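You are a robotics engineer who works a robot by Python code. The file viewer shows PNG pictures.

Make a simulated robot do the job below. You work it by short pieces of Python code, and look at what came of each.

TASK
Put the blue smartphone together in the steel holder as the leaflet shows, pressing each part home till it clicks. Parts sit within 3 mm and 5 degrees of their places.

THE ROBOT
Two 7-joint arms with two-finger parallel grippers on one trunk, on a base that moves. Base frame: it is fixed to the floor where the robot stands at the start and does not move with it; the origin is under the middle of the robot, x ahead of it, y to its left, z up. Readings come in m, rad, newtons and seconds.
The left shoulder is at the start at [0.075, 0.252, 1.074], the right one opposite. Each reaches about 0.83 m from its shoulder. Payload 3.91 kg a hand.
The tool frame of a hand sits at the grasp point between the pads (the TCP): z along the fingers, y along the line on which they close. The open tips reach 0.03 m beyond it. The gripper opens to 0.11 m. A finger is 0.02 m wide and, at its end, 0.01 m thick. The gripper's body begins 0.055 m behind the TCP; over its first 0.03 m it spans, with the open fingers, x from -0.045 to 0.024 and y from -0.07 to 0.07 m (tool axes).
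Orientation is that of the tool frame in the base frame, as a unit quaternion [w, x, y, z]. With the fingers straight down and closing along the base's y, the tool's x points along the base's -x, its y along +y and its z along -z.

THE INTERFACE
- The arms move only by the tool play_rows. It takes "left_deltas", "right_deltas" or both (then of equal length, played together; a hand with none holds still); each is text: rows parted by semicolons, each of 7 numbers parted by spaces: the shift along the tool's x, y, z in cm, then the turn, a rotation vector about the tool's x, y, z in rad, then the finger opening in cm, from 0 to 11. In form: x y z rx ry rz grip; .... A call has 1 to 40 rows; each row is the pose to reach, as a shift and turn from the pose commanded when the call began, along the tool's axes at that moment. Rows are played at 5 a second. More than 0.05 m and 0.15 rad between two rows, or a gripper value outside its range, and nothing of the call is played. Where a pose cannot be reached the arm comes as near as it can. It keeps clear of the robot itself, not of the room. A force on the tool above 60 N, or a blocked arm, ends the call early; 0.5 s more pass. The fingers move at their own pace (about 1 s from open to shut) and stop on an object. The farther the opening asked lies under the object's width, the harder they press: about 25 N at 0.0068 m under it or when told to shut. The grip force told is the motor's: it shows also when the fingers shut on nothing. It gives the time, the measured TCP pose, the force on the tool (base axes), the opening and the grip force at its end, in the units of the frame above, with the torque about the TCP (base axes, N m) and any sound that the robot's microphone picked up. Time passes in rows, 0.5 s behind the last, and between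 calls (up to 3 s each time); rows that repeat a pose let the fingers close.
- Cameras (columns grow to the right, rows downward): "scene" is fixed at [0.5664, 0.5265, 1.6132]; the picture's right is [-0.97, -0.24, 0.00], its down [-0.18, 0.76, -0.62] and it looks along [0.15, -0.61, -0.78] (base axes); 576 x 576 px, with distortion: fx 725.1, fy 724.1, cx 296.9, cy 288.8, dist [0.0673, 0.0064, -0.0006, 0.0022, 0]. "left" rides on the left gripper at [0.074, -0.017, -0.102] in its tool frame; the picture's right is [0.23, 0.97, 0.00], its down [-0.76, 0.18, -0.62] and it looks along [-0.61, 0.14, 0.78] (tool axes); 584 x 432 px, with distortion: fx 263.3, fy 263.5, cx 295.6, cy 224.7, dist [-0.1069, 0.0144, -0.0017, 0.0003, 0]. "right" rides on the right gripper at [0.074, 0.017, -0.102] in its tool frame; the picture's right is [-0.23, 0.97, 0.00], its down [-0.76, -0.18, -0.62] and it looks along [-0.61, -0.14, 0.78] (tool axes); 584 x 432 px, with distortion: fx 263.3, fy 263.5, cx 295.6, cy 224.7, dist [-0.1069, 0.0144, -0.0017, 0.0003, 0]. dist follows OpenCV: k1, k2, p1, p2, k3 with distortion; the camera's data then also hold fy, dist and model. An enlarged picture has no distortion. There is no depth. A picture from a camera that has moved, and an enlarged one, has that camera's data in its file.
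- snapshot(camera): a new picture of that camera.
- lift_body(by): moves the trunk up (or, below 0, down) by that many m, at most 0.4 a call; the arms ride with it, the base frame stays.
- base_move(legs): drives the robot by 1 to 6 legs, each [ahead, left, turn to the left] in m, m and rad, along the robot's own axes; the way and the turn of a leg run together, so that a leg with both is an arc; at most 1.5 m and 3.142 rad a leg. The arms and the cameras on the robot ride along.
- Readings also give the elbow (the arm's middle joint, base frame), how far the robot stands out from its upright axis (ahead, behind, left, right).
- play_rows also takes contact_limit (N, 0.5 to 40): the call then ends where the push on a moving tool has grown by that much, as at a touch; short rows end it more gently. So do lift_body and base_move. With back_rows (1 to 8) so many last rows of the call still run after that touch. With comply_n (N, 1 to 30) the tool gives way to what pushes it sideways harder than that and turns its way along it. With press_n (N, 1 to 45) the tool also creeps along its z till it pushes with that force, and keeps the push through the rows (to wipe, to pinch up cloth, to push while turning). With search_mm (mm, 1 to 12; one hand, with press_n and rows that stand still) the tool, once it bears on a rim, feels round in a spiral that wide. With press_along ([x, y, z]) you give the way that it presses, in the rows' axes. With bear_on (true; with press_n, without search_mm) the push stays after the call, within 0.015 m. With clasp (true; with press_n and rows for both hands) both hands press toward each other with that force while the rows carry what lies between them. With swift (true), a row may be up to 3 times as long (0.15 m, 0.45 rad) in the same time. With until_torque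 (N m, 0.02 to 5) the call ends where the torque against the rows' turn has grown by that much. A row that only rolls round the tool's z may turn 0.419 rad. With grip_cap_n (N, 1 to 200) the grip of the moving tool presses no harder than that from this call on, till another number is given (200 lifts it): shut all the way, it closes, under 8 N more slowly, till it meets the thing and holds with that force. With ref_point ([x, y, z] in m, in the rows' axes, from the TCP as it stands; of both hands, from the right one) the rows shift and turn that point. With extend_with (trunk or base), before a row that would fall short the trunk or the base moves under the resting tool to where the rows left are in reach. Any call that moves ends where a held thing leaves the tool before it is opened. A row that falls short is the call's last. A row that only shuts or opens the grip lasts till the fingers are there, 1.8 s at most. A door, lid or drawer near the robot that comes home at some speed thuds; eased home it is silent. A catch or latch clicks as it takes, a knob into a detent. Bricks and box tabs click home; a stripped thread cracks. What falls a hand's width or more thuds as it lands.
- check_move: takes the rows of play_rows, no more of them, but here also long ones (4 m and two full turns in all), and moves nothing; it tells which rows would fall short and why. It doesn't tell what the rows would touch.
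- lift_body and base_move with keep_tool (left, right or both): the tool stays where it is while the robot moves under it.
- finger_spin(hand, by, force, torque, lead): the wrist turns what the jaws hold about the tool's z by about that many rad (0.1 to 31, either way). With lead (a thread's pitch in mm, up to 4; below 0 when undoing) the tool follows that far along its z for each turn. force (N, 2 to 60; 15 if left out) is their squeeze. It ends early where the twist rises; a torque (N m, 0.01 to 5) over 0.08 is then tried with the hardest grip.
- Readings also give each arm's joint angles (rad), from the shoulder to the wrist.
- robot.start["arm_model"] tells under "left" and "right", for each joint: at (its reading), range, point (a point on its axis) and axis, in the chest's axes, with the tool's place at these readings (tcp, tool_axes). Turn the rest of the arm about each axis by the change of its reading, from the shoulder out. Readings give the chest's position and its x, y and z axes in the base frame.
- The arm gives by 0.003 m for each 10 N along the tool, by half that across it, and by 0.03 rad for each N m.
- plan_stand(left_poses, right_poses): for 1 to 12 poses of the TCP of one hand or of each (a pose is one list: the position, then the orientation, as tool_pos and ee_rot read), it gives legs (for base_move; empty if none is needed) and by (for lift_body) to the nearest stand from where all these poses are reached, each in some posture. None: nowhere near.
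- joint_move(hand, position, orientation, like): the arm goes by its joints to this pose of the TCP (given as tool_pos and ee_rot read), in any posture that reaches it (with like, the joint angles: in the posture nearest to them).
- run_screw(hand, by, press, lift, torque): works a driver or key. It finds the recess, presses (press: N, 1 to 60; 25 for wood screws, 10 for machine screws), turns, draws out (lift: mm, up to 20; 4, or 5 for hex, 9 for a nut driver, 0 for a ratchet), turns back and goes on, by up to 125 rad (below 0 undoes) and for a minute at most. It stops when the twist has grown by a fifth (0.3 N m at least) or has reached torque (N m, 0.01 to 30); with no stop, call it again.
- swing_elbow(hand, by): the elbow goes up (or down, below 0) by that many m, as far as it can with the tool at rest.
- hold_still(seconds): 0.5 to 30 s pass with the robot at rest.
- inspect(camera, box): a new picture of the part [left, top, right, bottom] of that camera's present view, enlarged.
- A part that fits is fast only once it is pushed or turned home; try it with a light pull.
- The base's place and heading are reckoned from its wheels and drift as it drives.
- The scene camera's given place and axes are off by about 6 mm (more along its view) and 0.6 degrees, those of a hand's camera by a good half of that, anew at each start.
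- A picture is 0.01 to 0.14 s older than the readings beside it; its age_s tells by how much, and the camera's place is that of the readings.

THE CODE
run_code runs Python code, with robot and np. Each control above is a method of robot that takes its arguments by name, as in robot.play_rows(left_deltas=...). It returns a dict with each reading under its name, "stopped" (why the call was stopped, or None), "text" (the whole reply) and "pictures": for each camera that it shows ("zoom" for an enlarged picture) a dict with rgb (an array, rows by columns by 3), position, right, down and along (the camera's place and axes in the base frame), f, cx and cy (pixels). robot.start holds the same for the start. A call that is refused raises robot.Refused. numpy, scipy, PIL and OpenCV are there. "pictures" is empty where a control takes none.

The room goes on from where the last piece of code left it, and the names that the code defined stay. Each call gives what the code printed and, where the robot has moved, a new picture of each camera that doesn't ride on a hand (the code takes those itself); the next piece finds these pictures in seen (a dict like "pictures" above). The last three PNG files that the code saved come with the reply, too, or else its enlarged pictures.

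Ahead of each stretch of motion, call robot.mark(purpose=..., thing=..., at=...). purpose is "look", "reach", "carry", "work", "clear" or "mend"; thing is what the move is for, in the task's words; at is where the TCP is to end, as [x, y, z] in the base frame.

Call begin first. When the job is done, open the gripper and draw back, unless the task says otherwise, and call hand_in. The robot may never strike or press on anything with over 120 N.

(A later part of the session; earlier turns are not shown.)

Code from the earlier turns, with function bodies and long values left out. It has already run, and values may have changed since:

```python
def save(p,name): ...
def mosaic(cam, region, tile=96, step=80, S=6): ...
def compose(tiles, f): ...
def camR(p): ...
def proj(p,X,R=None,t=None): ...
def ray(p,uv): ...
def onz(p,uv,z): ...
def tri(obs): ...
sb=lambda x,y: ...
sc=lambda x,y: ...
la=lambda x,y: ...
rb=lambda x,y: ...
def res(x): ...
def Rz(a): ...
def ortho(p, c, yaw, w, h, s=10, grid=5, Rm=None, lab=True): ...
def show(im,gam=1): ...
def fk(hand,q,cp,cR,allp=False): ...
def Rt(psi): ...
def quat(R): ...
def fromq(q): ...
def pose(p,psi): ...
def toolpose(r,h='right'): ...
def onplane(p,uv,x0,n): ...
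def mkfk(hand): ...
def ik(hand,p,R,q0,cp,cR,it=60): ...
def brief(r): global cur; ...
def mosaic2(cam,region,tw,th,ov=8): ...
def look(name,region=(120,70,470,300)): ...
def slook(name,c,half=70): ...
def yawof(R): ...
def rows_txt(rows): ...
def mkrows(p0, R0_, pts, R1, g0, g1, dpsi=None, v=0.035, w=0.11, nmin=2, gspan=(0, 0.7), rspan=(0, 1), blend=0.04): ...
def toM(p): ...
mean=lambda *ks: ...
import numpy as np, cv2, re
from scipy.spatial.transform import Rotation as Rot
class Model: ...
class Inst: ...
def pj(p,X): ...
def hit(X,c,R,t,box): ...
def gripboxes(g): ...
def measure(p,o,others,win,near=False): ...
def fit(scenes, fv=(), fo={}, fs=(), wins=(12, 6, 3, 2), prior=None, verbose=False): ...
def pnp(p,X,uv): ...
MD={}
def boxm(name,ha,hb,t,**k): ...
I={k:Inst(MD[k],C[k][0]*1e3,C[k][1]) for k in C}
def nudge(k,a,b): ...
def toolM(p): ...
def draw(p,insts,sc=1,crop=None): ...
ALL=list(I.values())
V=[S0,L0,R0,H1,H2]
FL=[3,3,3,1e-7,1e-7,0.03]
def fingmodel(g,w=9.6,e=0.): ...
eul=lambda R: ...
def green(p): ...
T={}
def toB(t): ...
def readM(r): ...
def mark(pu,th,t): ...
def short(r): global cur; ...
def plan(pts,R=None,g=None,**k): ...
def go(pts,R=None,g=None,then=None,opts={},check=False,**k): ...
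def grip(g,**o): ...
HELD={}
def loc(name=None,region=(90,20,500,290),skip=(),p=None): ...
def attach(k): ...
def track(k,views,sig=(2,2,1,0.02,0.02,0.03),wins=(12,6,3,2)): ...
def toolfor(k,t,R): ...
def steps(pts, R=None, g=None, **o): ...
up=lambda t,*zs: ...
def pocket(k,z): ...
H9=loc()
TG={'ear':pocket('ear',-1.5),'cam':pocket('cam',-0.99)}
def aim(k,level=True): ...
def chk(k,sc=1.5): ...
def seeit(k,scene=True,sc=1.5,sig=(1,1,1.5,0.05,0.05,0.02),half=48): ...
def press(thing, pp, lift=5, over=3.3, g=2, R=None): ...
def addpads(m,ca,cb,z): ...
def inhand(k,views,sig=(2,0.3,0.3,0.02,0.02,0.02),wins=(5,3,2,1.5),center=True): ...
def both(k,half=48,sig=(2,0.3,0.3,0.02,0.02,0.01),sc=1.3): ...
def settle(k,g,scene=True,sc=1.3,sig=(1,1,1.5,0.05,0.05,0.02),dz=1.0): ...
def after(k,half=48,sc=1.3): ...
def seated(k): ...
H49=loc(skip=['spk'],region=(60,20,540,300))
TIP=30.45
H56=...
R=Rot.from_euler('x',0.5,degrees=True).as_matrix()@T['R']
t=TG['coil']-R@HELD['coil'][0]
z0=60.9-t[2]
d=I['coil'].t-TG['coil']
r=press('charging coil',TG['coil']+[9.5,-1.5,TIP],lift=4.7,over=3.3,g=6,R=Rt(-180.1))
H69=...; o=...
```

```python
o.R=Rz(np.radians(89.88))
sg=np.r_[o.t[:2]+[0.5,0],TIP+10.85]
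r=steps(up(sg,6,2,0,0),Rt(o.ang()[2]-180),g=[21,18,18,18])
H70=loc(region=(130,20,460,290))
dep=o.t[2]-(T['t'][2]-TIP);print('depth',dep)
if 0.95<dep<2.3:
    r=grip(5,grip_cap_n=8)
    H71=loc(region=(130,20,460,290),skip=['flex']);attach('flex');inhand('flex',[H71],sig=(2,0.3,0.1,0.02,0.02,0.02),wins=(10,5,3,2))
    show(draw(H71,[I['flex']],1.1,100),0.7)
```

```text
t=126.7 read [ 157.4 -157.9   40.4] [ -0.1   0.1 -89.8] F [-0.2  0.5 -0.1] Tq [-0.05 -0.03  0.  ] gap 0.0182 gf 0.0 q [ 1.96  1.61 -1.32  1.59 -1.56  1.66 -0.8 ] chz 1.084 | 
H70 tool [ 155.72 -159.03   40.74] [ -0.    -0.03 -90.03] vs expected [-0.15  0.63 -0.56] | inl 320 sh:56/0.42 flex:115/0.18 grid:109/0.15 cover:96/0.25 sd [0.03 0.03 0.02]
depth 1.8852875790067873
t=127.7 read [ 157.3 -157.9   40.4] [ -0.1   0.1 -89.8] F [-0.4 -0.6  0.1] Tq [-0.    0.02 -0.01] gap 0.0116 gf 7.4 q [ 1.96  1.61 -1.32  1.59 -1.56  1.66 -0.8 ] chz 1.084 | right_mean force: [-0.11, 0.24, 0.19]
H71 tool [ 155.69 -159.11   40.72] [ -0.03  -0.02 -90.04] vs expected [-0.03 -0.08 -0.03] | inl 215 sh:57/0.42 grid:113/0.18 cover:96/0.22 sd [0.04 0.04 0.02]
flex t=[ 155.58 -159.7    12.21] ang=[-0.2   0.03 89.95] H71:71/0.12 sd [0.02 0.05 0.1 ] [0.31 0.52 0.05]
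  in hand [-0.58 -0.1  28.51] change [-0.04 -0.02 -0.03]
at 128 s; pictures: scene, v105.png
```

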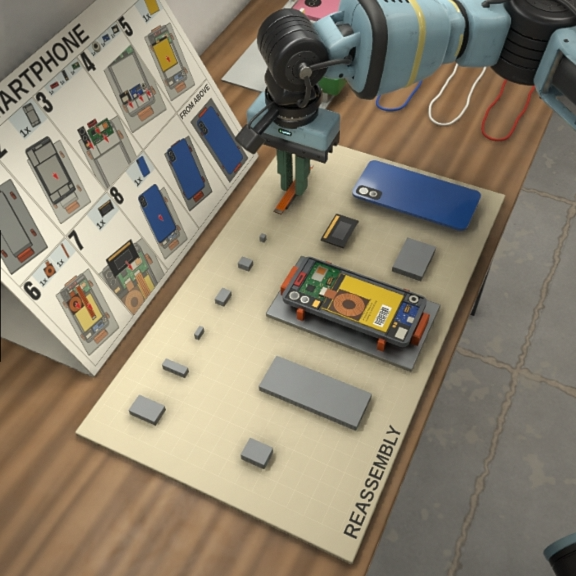

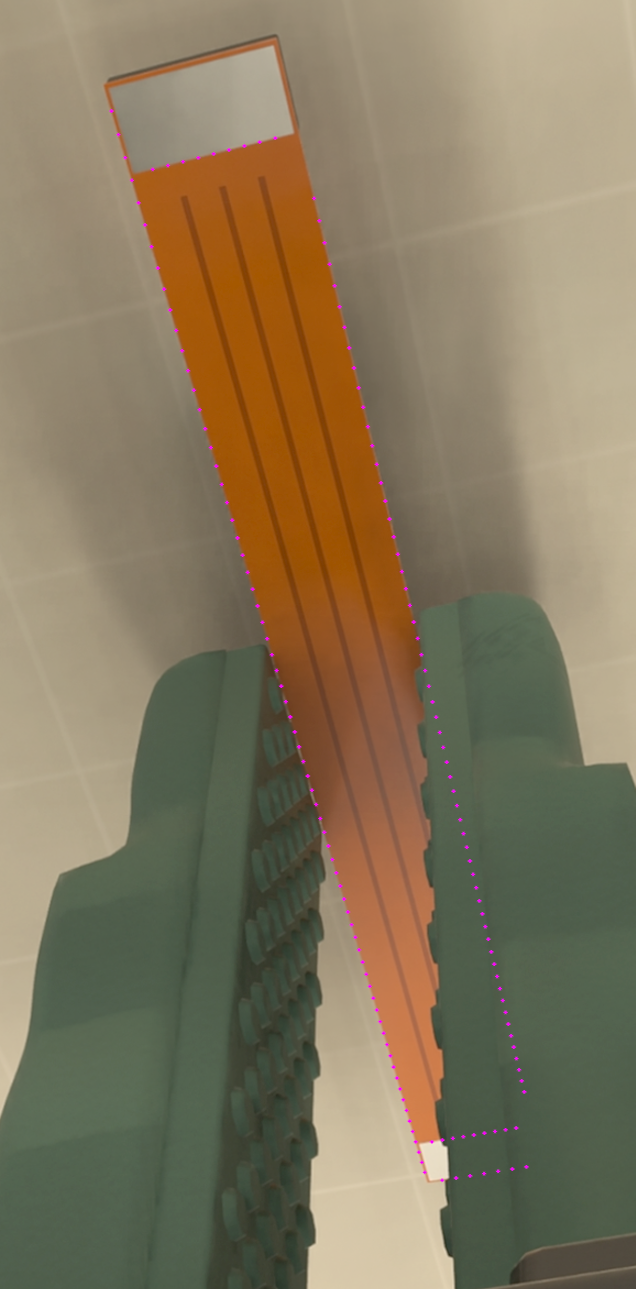

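```python
t,R=aim('flex')
mark('carry','orange flex cable',t+[0,0,2.3])
go([T['t']+[0,0,42],t+[0,0,25],t+[0.4,0,7]],R,dpsi=-90,w=0.14,blend=0.022,v=0.03,check=True)
H72=both('flex',half=70,sig=(2,0.3,0.2,0.005,0.02,0.005),sc=1.1)
```

```text
t=131.2 read [-12.3 -15.6  65.9] [   0.1    0.1 -179.7] F [ 0.1 -0.3 -1.2] Tq [-0.   -0.04  0.02] gap 0.0116 gf 7.6 q [ 2.09  1.48 -1.34  2.2  -1.46  1.74  1.52] chz 1.0841 | 
H72 tool [-12.66 -15.56  65.34] [   0.17   -0.04 -179.96] vs expected [-1.45 -0.45  0.66] | inl 384 cam:96/0.33 sh:24/0.81 grid:216/0.22 frame:128/0.31 hold:23/0.32 sd [0.02 0.01 0.01]
flex t=[-13.04 -15.62  37.3 ] ang=[ 0.02 -0.43 -0.03] H72:71/0.09 SH72:36/0.32 sd [0.02 0.01 0.04] [0.22 0.07 0.02]
  in hand [-0.36 -0.03 28.04] change [ 0.22  0.07 -0.47]
  off target [-0.85 -0.6   8.13] [ 0.02 -0.4   0.1 ]
at 131 s; pictures: scene, v106.png, v107.png
```

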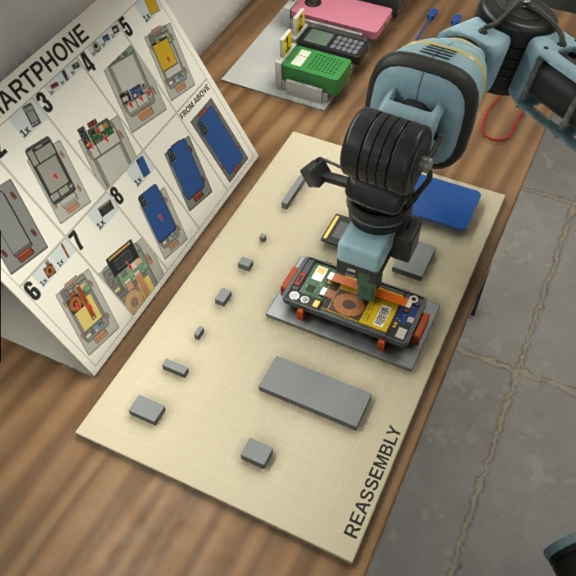

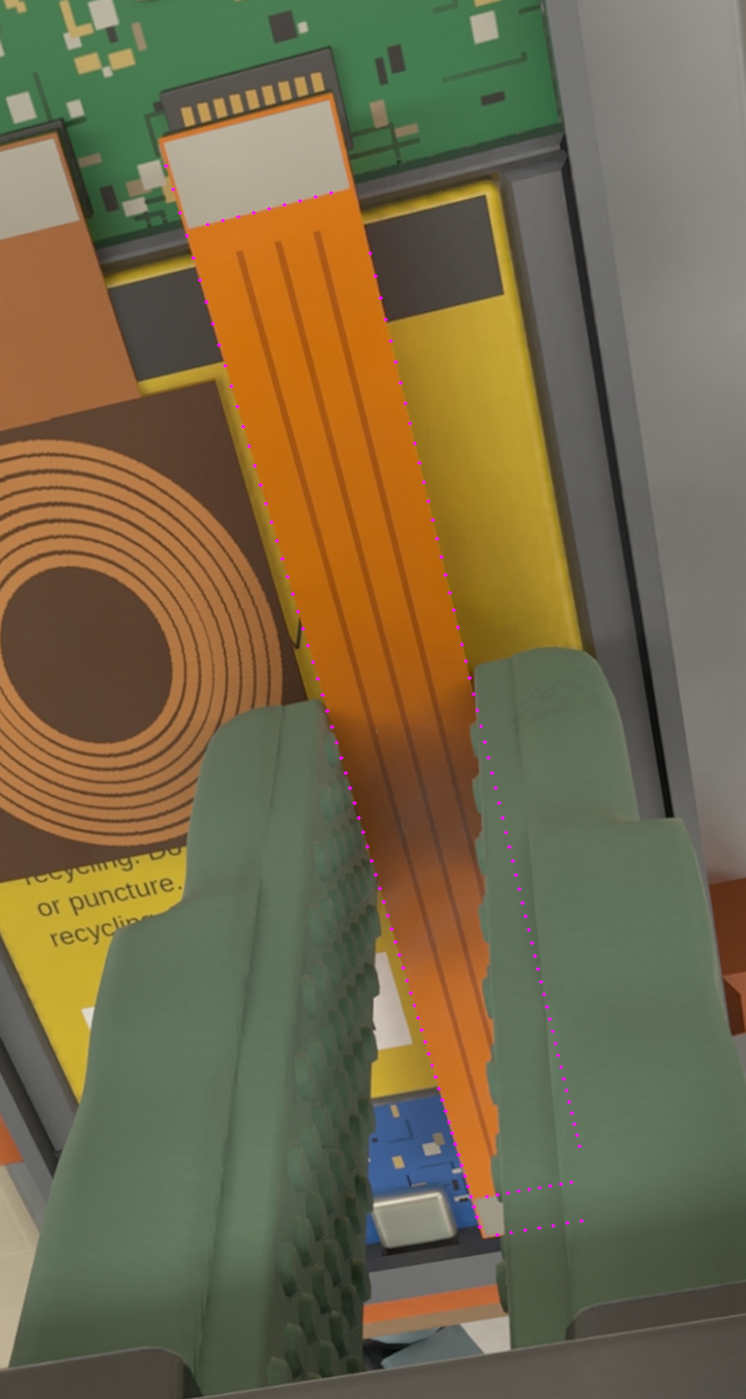

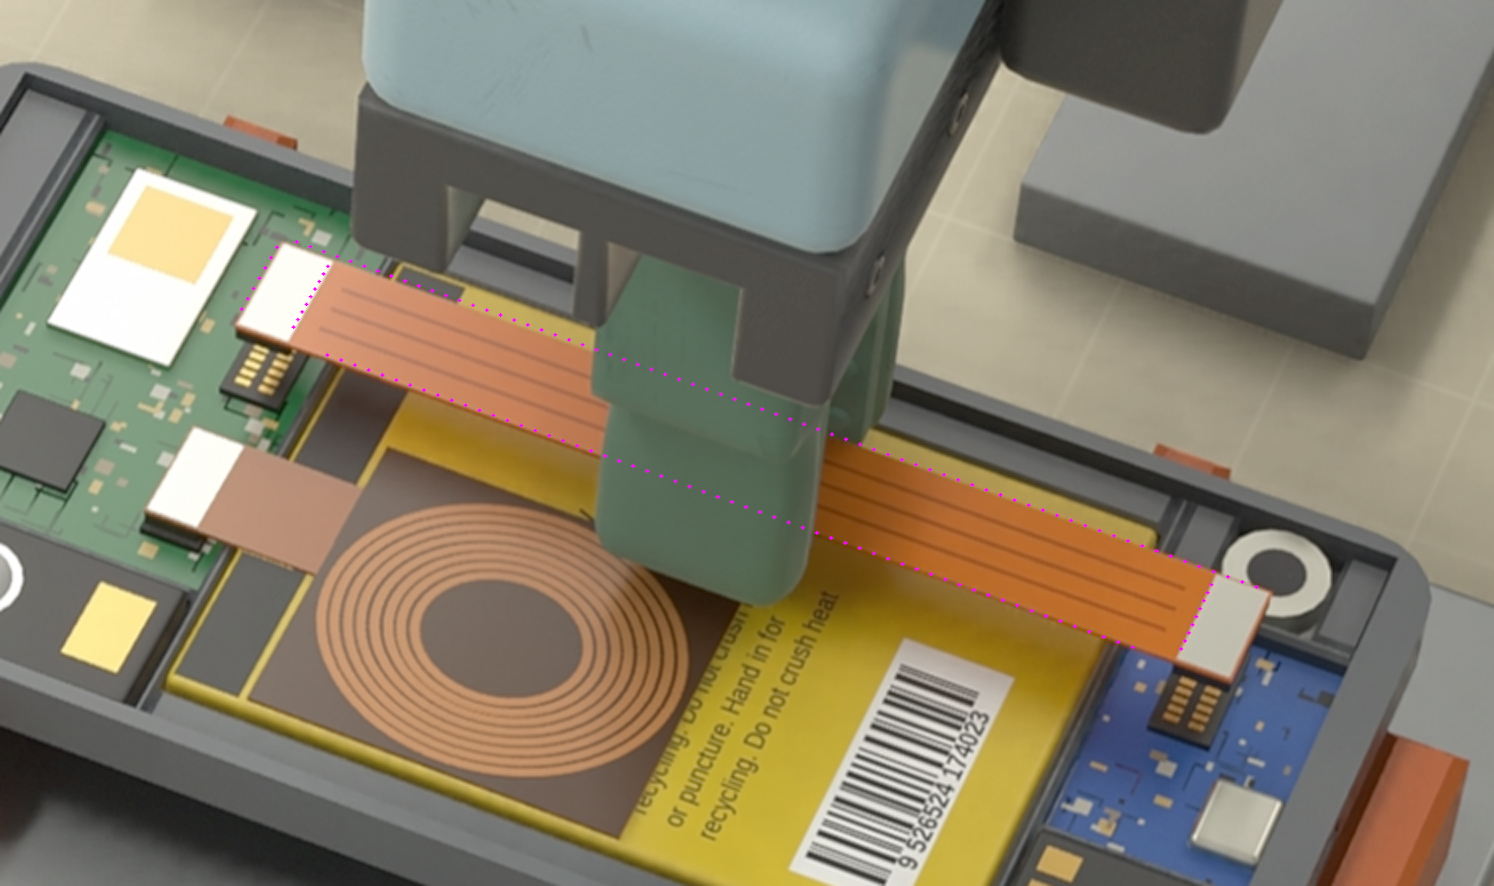

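```python
R=T['R'];t=TG['flex']-R@HELD['flex'][0]
z0=60.4-t[2]
r=steps(up(t+[-0.6,-0.25,0],6.8,4.6,z0,z0),R)
RG=(130,30,460,290)
H73=chk('flex',1.1)
d=I['flex'].t-TG['flex']
if np.abs(d[:2]).max()<0.55 and d[2]<3.8 and abs(I['flex'].ang()[2]+0.13)<0.4: H74=settle('flex',16.5,sc=1.1,sig=(1,1,1.5,0.01,0.03,0.02))
```

```text
t=132.1 read [-11.3 -15.8  61.2] [  -0.     0.1 -179.5] F [ 0.5 -0.4 -0.4] Tq [-0.02  0.03 -0.01] gap 0.0116 gf 8.1 q [ 2.08  1.48 -1.34  2.2  -1.47  1.72  1.52] chz 1.0841 | 
H73 tool [-11.82 -15.12  60.68] [   0.14   -0.01 -179.85] vs expected [0.59 0.09 0.28] | inl 293 cam:96/0.31 sh:5/1.31 grid:133/0.19 frame:113/0.30 hold:23/0.48 sd [0.02 0.02 0.01]
flex t=[-12.18 -15.16  32.64] ang=[ 0.06 -0.47  0.09] H73:71/0.09 sd [0.02 0.01 0.01] [0.11 0.1  0.02]
  in hand [-0.36 -0.03 28.04] change [ 0. -0. -0.]
  off target [ 0.01 -0.14  3.47] [ 0.06 -0.44  0.22]
t=132.7 read [-11.3 -15.8  61.2] [  -0.     0.1 -179.5] F [0.1 0.2 0.3] Tq [-0.02 -0.01  0.  ] gap 0.0164 gf 0.2 q [ 2.08  1.48 -1.34  2.2  -1.47  1.72  1.52] chz 1.0841 | right_mean force: [-0.3, 0.31, 0.0]
H74 tool [-11.79 -15.17  60.63] [   0.14   -0.01 -179.86] vs expected [ 0.03 -0.05 -0.05] | inl 284 cam:96/0.31 sh:5/1.38 grid:131/0.20 frame:111/0.28 hold:23/0.46 sd [0.02 0.02 0.01]
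flex t=[-12.21 -15.21  30.94] ang=[ 0.31 -0.31  0.09] H74:106/0.14 SH74:36/0.19 sd [0.02 0.01 0.06] [0.35 0.07 0.02]
  off target [-0.02 -0.19  1.77] [ 0.31 -0.28  0.22]
at 133 s; pictures: scene, v108.png, v109.png, v110.png
```

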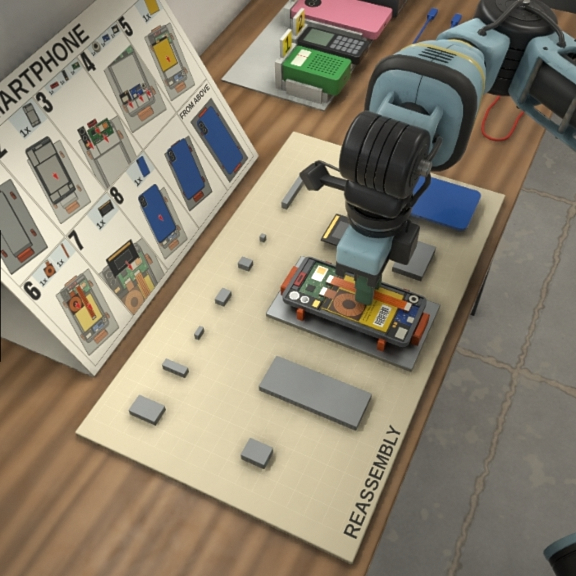

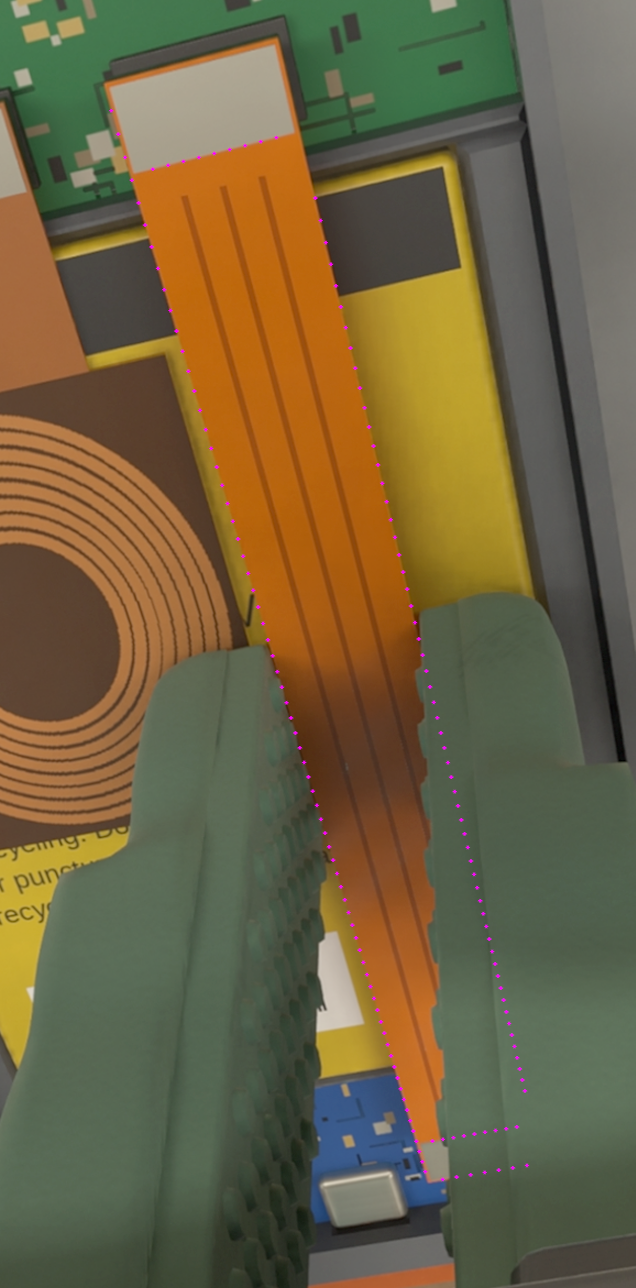

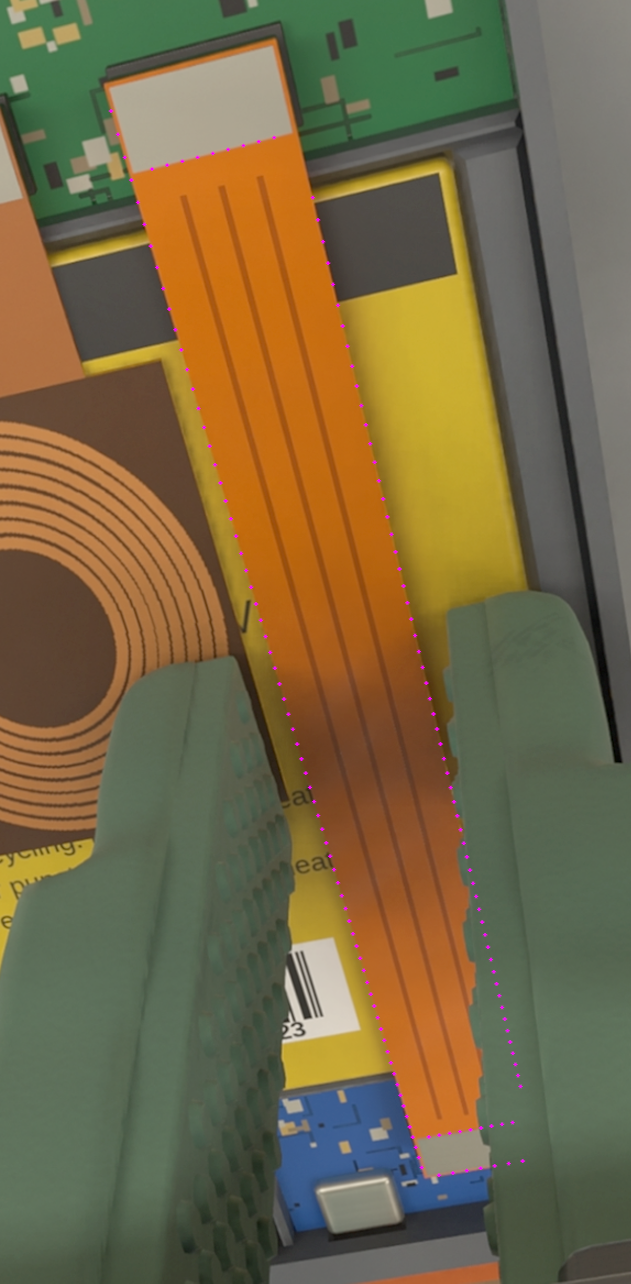

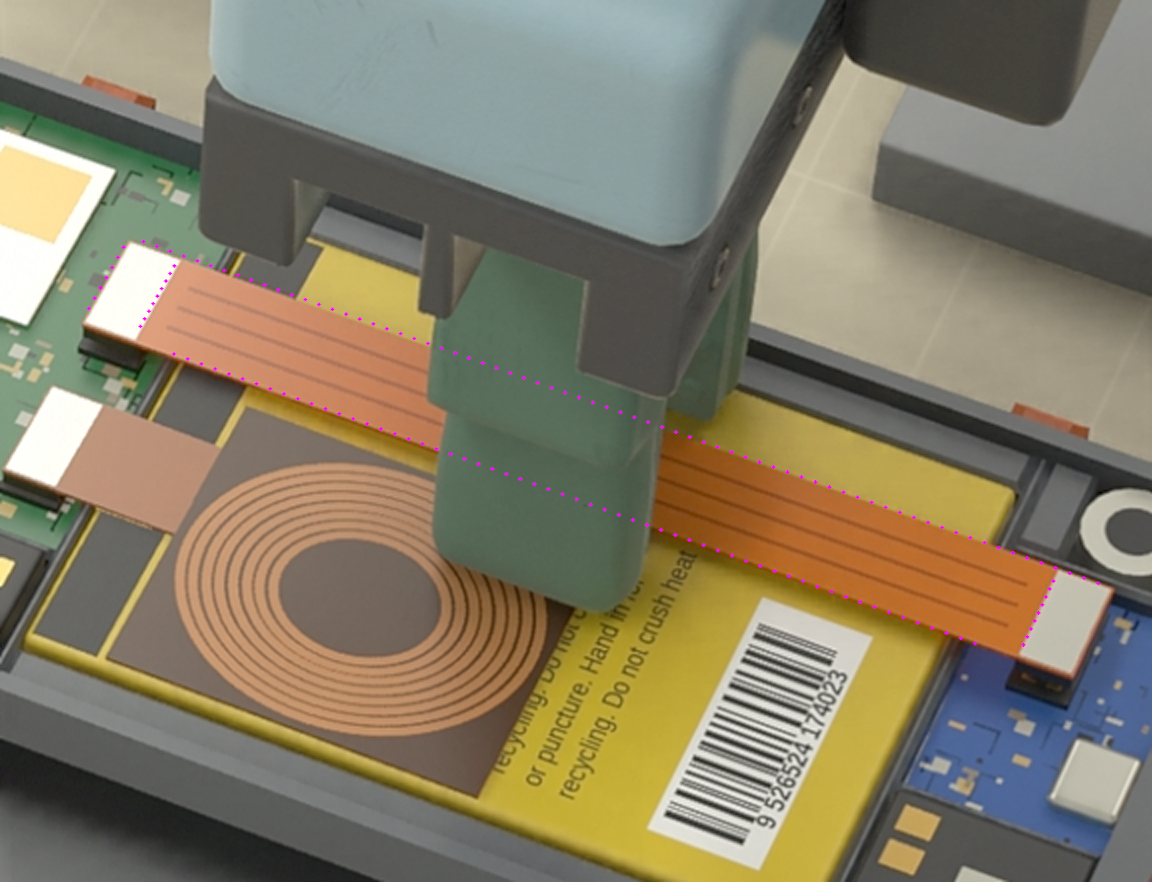

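```python
r=press('orange flex cable',TG['flex']+[0,-1.8,TIP],lift=5,over=3.3,g=2,R=Rt(-180.1))
H75=after('flex',half=70,sc=1.1)
```

```text
t=134.9 read [-11.5 -17.4  60.1] [  -0.2   -0.  -179.9] F [ 0.1 -0.5  7.8] Tq [-0.02 -0.    0.03] gap 0.0002 gf 9.9 q [ 2.07  1.49 -1.34  2.2  -1.47  1.71  1.51] chz 1.0842 | heard: snap
H75 tool [-11.83 -17.36  59.88] [ -0.28  -0.07 179.72] vs expected [ 0.36 -0.54  0.56] | inl 308 cam:96/0.33 sh:5/1.38 grid:134/0.18 frame:122/0.25 hold:31/0.36 sd [0.02 0.02 0.01]
flex t=[-12.16 -14.97  29.77] ang=[ 0.22 -0.42  0.06] H75:57/0.12 SH75:68/0.54 sd [0.02 0.03 0.06] [0.62 0.11 0.03]
  off target [0.03 0.05 0.6 ] [ 0.22 -0.39  0.19]
at 135 s; pictures: scene, v111.png, v112.png
```

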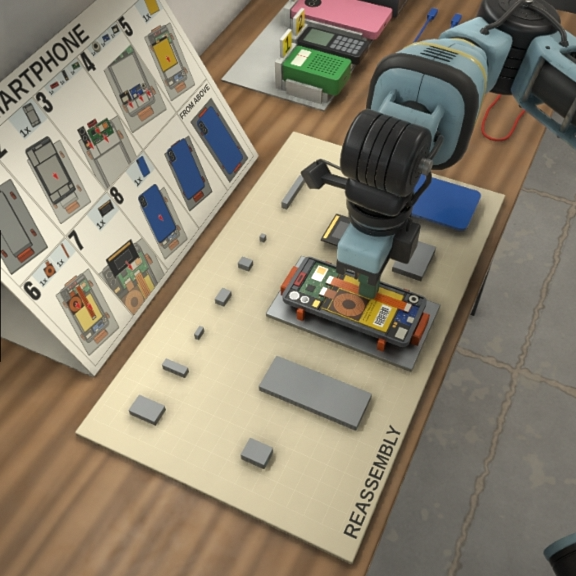

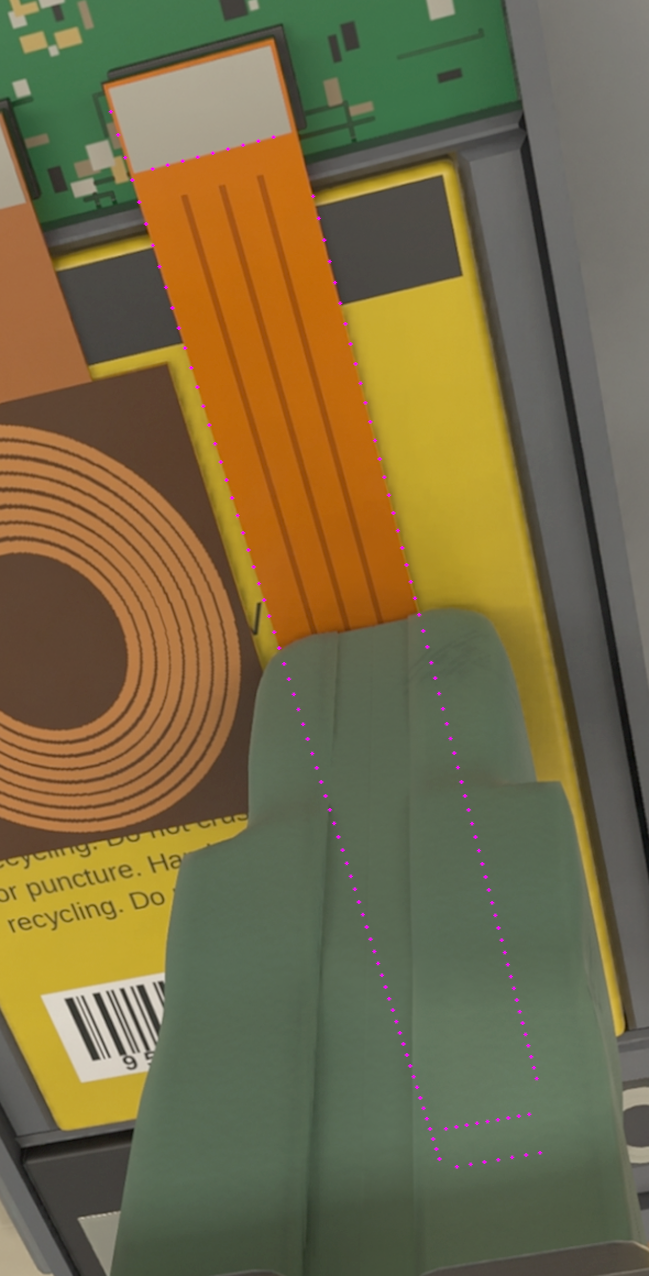

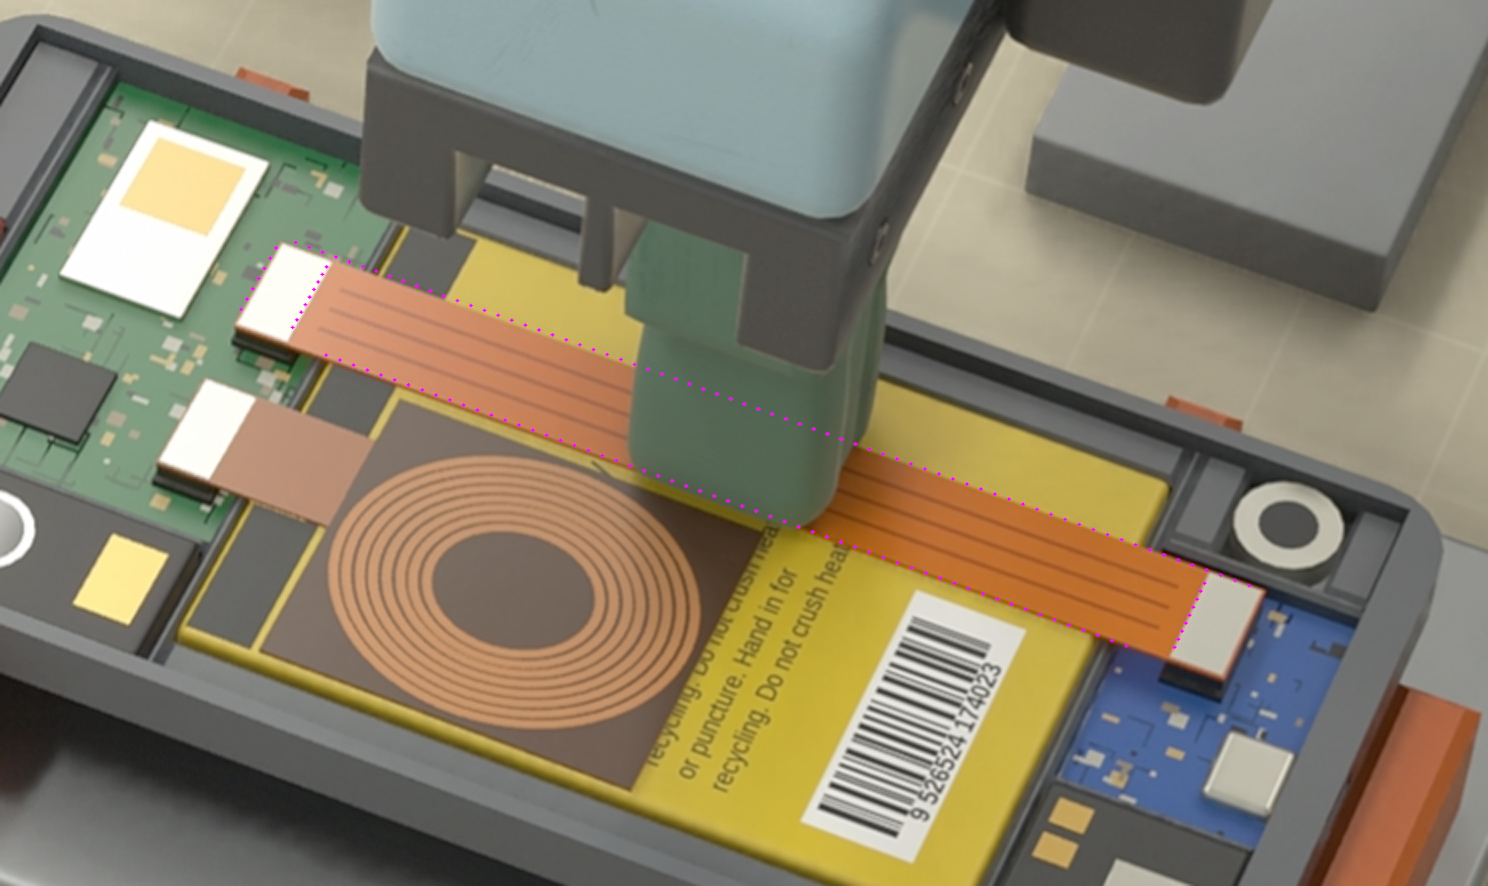

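```python
seated('flex');MD['flex'].W*=0;MD['coil'].W*=0
o=I['sh'];sg=np.r_[o.t[:2],TIP+11.0]
mark('reach','black board cover',sg)
go([T['t']+[0,0,26],sg+[0,0,38],sg+[0,0,10]],o.ang()[2]-180,64,gspan=(0.1,0.6),blend=0.02,v=0.027,check=True)
H76=loc(skip=['sh'],region=(60,10,540,300))
_=fit([(H76,[o],[]),(H9,[o],[]),(H56,[o],[]),(H69,[o],[])]+[(p,[o],ALL) for p in V],fo={o:FL},fs=[o.m],wins=(6,3,2),verbose=True);print(o,{a:round(b,2) for a,b in o.m.par.items()})
show(draw(H76,[o],1.5,150),0.7)
```

```text
t=137.2 read [  65.5 -110.3   51.5] [  -0.     0.1 -179.9] F [-0.8 -0.8 -0.3] Tq [0.01 0.   0.  ] gap 0.0637 gf 0.0 q [ 1.99  1.68 -1.32  1.98 -1.51  1.68  1.09] chz 1.0841 | 
H76 tool [  65.3  -111.44   50.39] [  0.02  -0.04 179.82] vs expected [ 0.11 -0.13 -1.06] | inl 401 cam:96/0.43 grid:255/0.25 frame:81/0.26 hold:41/0.22 cover:121/0.45 sd [0.02 0.01 0.01]
H76 sh:189/0.29
H9 sh:189/0.08
H56 sh:189/0.11
H69 sh:189/0.20
S0 sh:189/0.09
L0 sh:189/0.10
R0 sh:189/0.16
H1 sh:189/0.17
H2 sh:181/0.08
sh t=[  65.24 -111.33   12.85] ang=[-0.    0.   -0.14] {'ha': 16.73, 'hb': 26.26, 'g0': 10.45, 'g1': 14.62, 'gb': 22.13, 'o0': -10.54, 'o1': 5.55, 'ob': 15.08, 'oz': 0.22, 'th': 2.68}
at 137 s; pictures: scene, v113.png
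```

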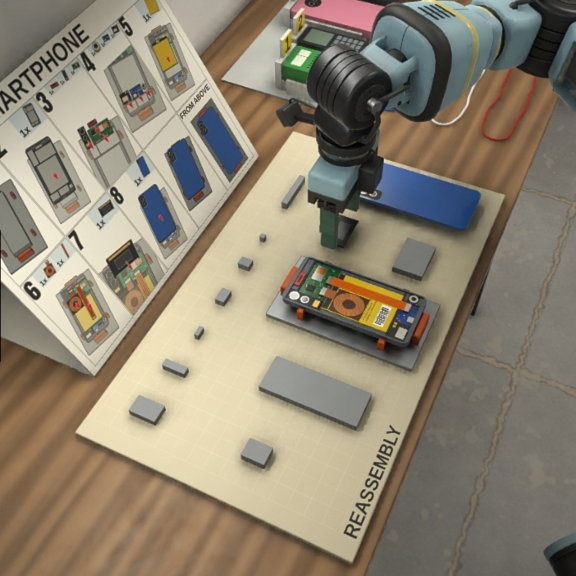

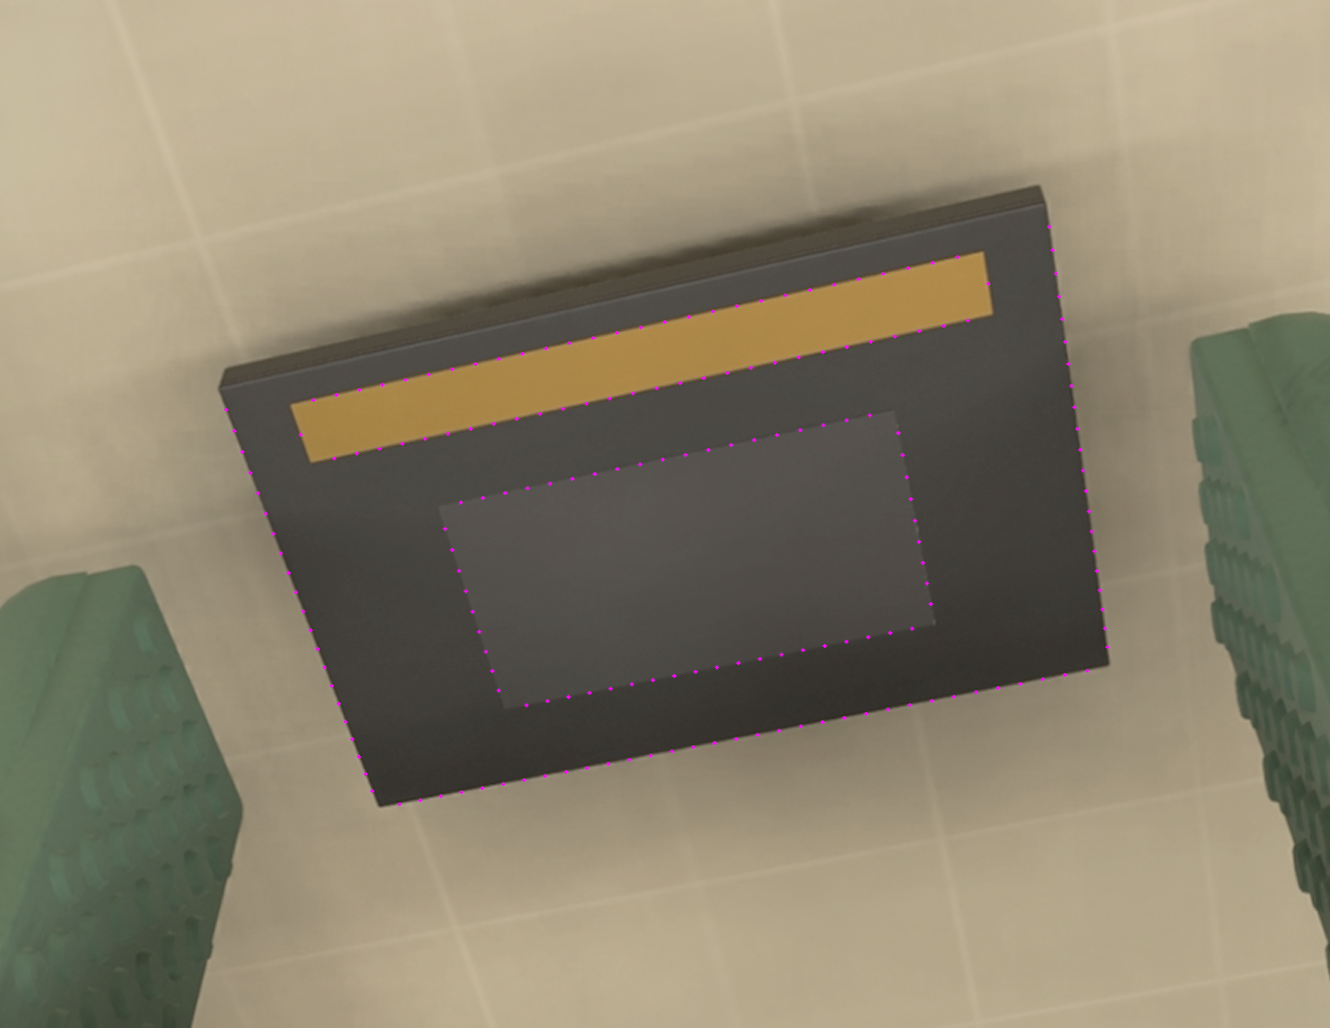

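```python
sg=np.r_[o.t[:2]+[0.3,0],TIP+11.2]
r=steps(up(sg,6,2,0,0),Rt(o.ang()[2]-180),g=[61,58.5,58.5,58.5])
H77=loc(region=RG)
dep=o.t[2]-(T['t'][2]-TIP);print('depth',dep)
TG['sh']=pocket('mb',-0.2)
if 1.1<dep<2.5:
    r=grip(45.5,grip_cap_n=10)
    H78=loc(region=RG,skip=['sh']);attach('sh');inhand('sh',[H78],sig=(2,0.3,0.1,0.02,0.02,0.02),wins=(10,5,3,2))
    t,R=aim('sh')
    if 0.051<r['right_finger_gap']<0.053 and HELD['sh'][0][2]<29.6:
        mark('carry','black board cover',t+[0,0,2])
        go([T['t']+[0,0,36],t+[0,0,20],t+[0,0.6,6.5]],R,blend=0.018,v=0.024,check=True)
        H79=both('sh',sig=(2,0.3,0.2,0.02,0.02,0.005),sc=1.3)
```

```text
t=138.2 read [  66.  -111.7   42.3] [  -0.     0.1 -179.9] F [0.5 0.4 0.4] Tq [-0.01 -0.    0.01] gap 0.0581 gf 0.0 q [ 1.97  1.69 -1.33  1.98 -1.52  1.66  1.09] chz 1.0841 | 
H77 tool [  66.19 -111.94   42.74] [  0.07  -0.03 179.84] vs expected [ 0.65 -0.6   1.09] | inl 328 sh:189/0.23 grid:142/0.31 frame:26/0.42 hold:1/0.68 cover:89/0.49 sd [0.03 0.03 0.02]
depth 0.5564207901071914
at 138 s; pictures: scene, 1876_zoom.png, 1877_zoom.png, 1878_zoom.png
```

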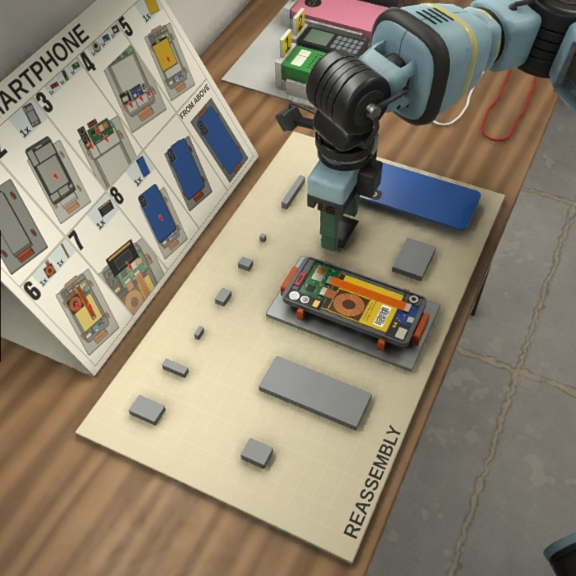

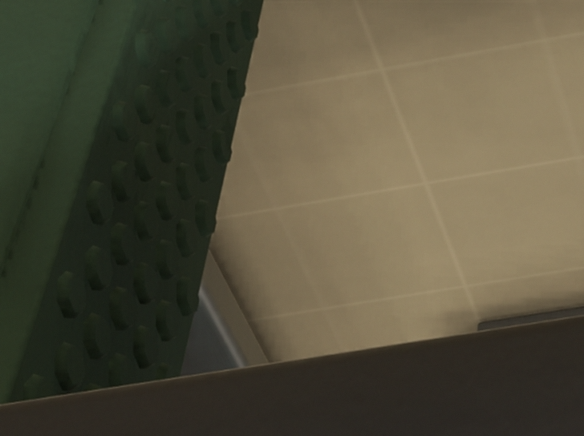

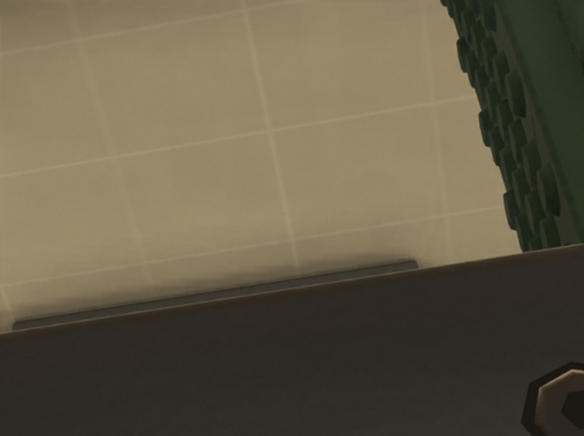

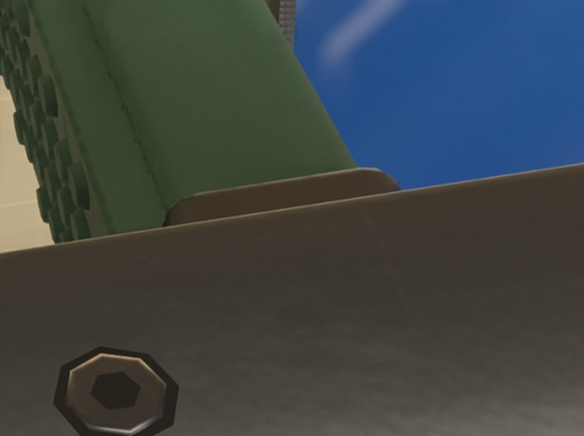

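```python
p0=T['t']+[-0.3,0.4,-1.15]
r=steps([p0,p0,p0],g=[58.5,58.5,45.5],grip_cap_n=10)
H78=loc(region=RG,skip=['sh']);attach('sh');inhand('sh',[H78],sig=(2,0.3,0.1,0.02,0.02,0.02),wins=(10,5,3,2))
t,R=aim('sh')
if 0.051<r['right_finger_gap']<0.053 and HELD['sh'][0][2]<29.6:
    mark('carry','black board cover',t+[0,0,2])
    go([T['t']+[0,0,36],t+[0,0,20],t+[0,0.3,6.5]],R,blend=0.018,v=0.024,check=True)
    H79=both('sh',sig=(2,0.3,0.2,0.02,0.02,0.005),sc=1.3)
else: show(draw(H78,[I['sh']],1.3,150),0.7)
```

```text
t=139.3 read [  65.  -110.8   40.5] [  -0.     0.1 -179.9] F [ 0.1 -0.9  0.1] Tq [-0.01  0.05  0.02] gap 0.0521 gf 10.1 q [ 1.97  1.68 -1.33  1.98 -1.52  1.65  1.09] chz 1.0841 | right_mean force: [-0.01, 0.0, 0.22]
H78 tool [  65.79 -111.15   41.55] [  0.09  -0.06 179.82] vs expected [-0.1   0.39 -0.04] | inl 155 grid:136/0.30 frame:28/0.40 hold:1/0.54 cover:92/0.52 sd [0.03 0.04 0.02]
sh t=[  65.39 -111.13   13.04] ang=[ 0.56 -0.08 -0.35] H78:152/0.12 sd [0.04 0.01 0.06] [0.12 0.06 0.07]
  in hand [-0.37 -0.06 28.51] change [ 0.15  0.02 -0.2 ]
t=141.3 read [49.7 -8.8 65. ] [  -0.6    0.2 -179.8] F [-0.5 -0.1  0. ] Tq [-0.02  0.04  0.01] gap 0.0518 gf 9.8 q [ 2.09  1.42 -1.36  1.97 -1.5   1.73  1.35] chz 1.0841 | 
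H79 tool [ 49.89 -10.32  64.96] [ -0.48   0.09 179.86] vs expected [-0.42 -0.52 -0.09] | inl 330 cam:40/0.24 grid:263/0.25 frame:67/0.36 hold:49/0.27 sd [0.02 0.01 0.01]
sh t=[ 49.6  -10.03  36.49] ang=[ 0.9  -0.19 -0.25] H79:141/0.14 SH79:7/0.17 sd [0.03 0.01 0.06] [0.16 0.06 0.08]
  in hand [-0.33 -0.04 28.48] change [ 0.04  0.02 -0.03]
  off target [-0.34  0.01  6.44] [ 0.9  -0.16 -0.12]
at 141 s; pictures: scene, v114.png, v115.png
```

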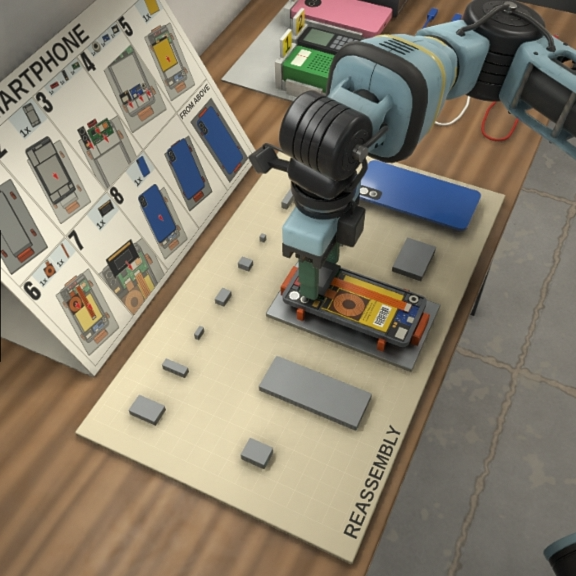

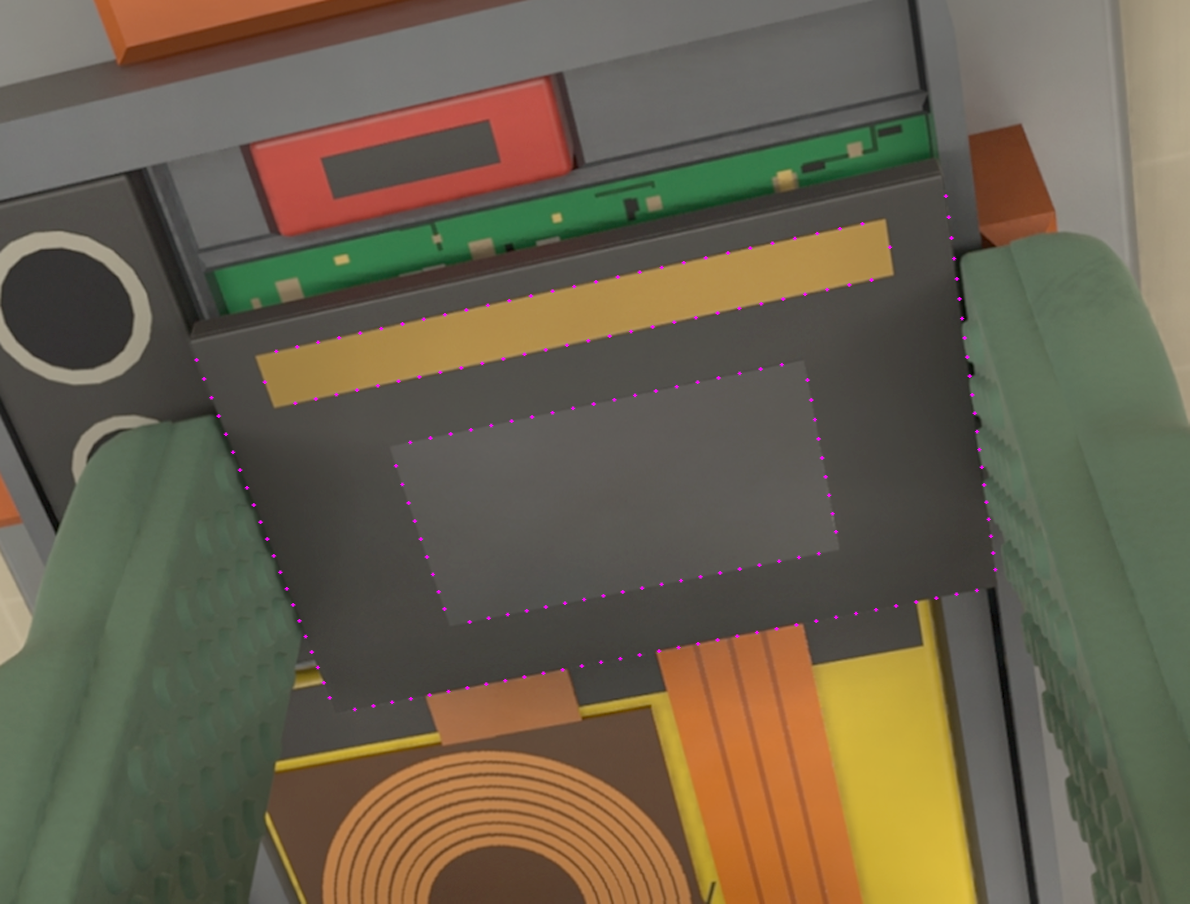

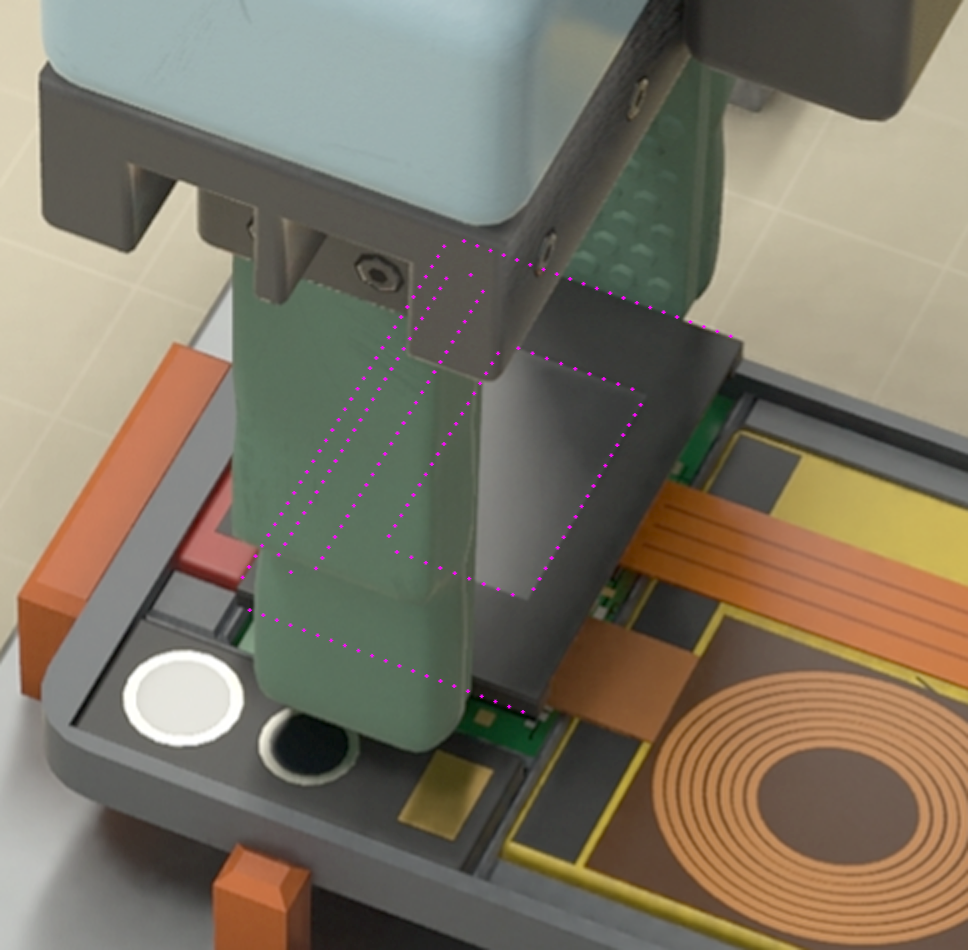

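```python
R=Rot.from_euler('x',-0.3,degrees=True).as_matrix()@T['R'];t=TG['sh']-R@HELD['sh'][0]
z0=61.0-t[2]
r=steps(up(t+[-0.2,0.15,0],5.4,3.6,z0,z0),R)
H80=chk('sh',1.2)
d=I['sh'].t-TG['sh']
if abs(d[0])<0.45 and -0.3<d[1]<0.5 and d[2]<3.3: H81=settle('sh',55.7,sc=1.2)
```

```text
t=142.4 read [ 50.3 -10.3  61. ] [   0.2   -0.1 -179.8] F [0.  0.  0.2] Tq [ 0.02 -0.03 -0.02] gap 0.0518 gf 9.9 q [ 2.09  1.41 -1.36  1.96 -1.51  1.74  1.35] chz 1.0841 | 
H80 tool [50.23 -9.64 61.18] [  0.22  -0.17 179.87] vs expected [0.21 0.38 0.18] | inl 224 cam:40/0.19 grid:139/0.28 frame:60/0.27 hold:48/0.23 sd [0.03 0.02 0.02]
sh t=[49.79 -9.7  32.71] ang=[ 0.28  0.01 -0.24] H80:142/0.13 sd [0.01 0.01 0.01] [0.08 0.04 0.05]
  in hand [-0.35 -0.05 28.48] change [-0.02 -0.   -0.  ]
  off target [-0.15  0.34  2.66] [ 0.28  0.04 -0.11]
t=143.4 read [ 50.2 -10.3  61.1] [   0.2   -0.1 -179.8] F [0.6 0.2 1.1] Tq [ 0.01 -0.04 -0.01] gap 0.0555 gf 0.1 q [ 2.09  1.41 -1.36  1.96 -1.51  1.74  1.35] chz 1.0841 | right_mean force: [-0.03, 0.11, 0.27]
H81 tool [50.11 -9.63 61.42] [  0.19  -0.15 179.9 ] vs expected [-0.12  0.02  0.24] | inl 228 cam:39/0.18 grid:137/0.30 frame:76/0.17 hold:48/0.20 sd [0.03 0.02 0.02]
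sh t=[ 50.57 -10.19  32.33] ang=[-0.05 -0.74 -0.15] H81:187/0.18 sd [0.03 0.01 0.05] [0.1  0.05 0.05]
  off target [ 0.63 -0.15  2.29] [-0.05 -0.71 -0.02]
at 143 s; pictures: scene, v116.png, v117.png, v118.png
```

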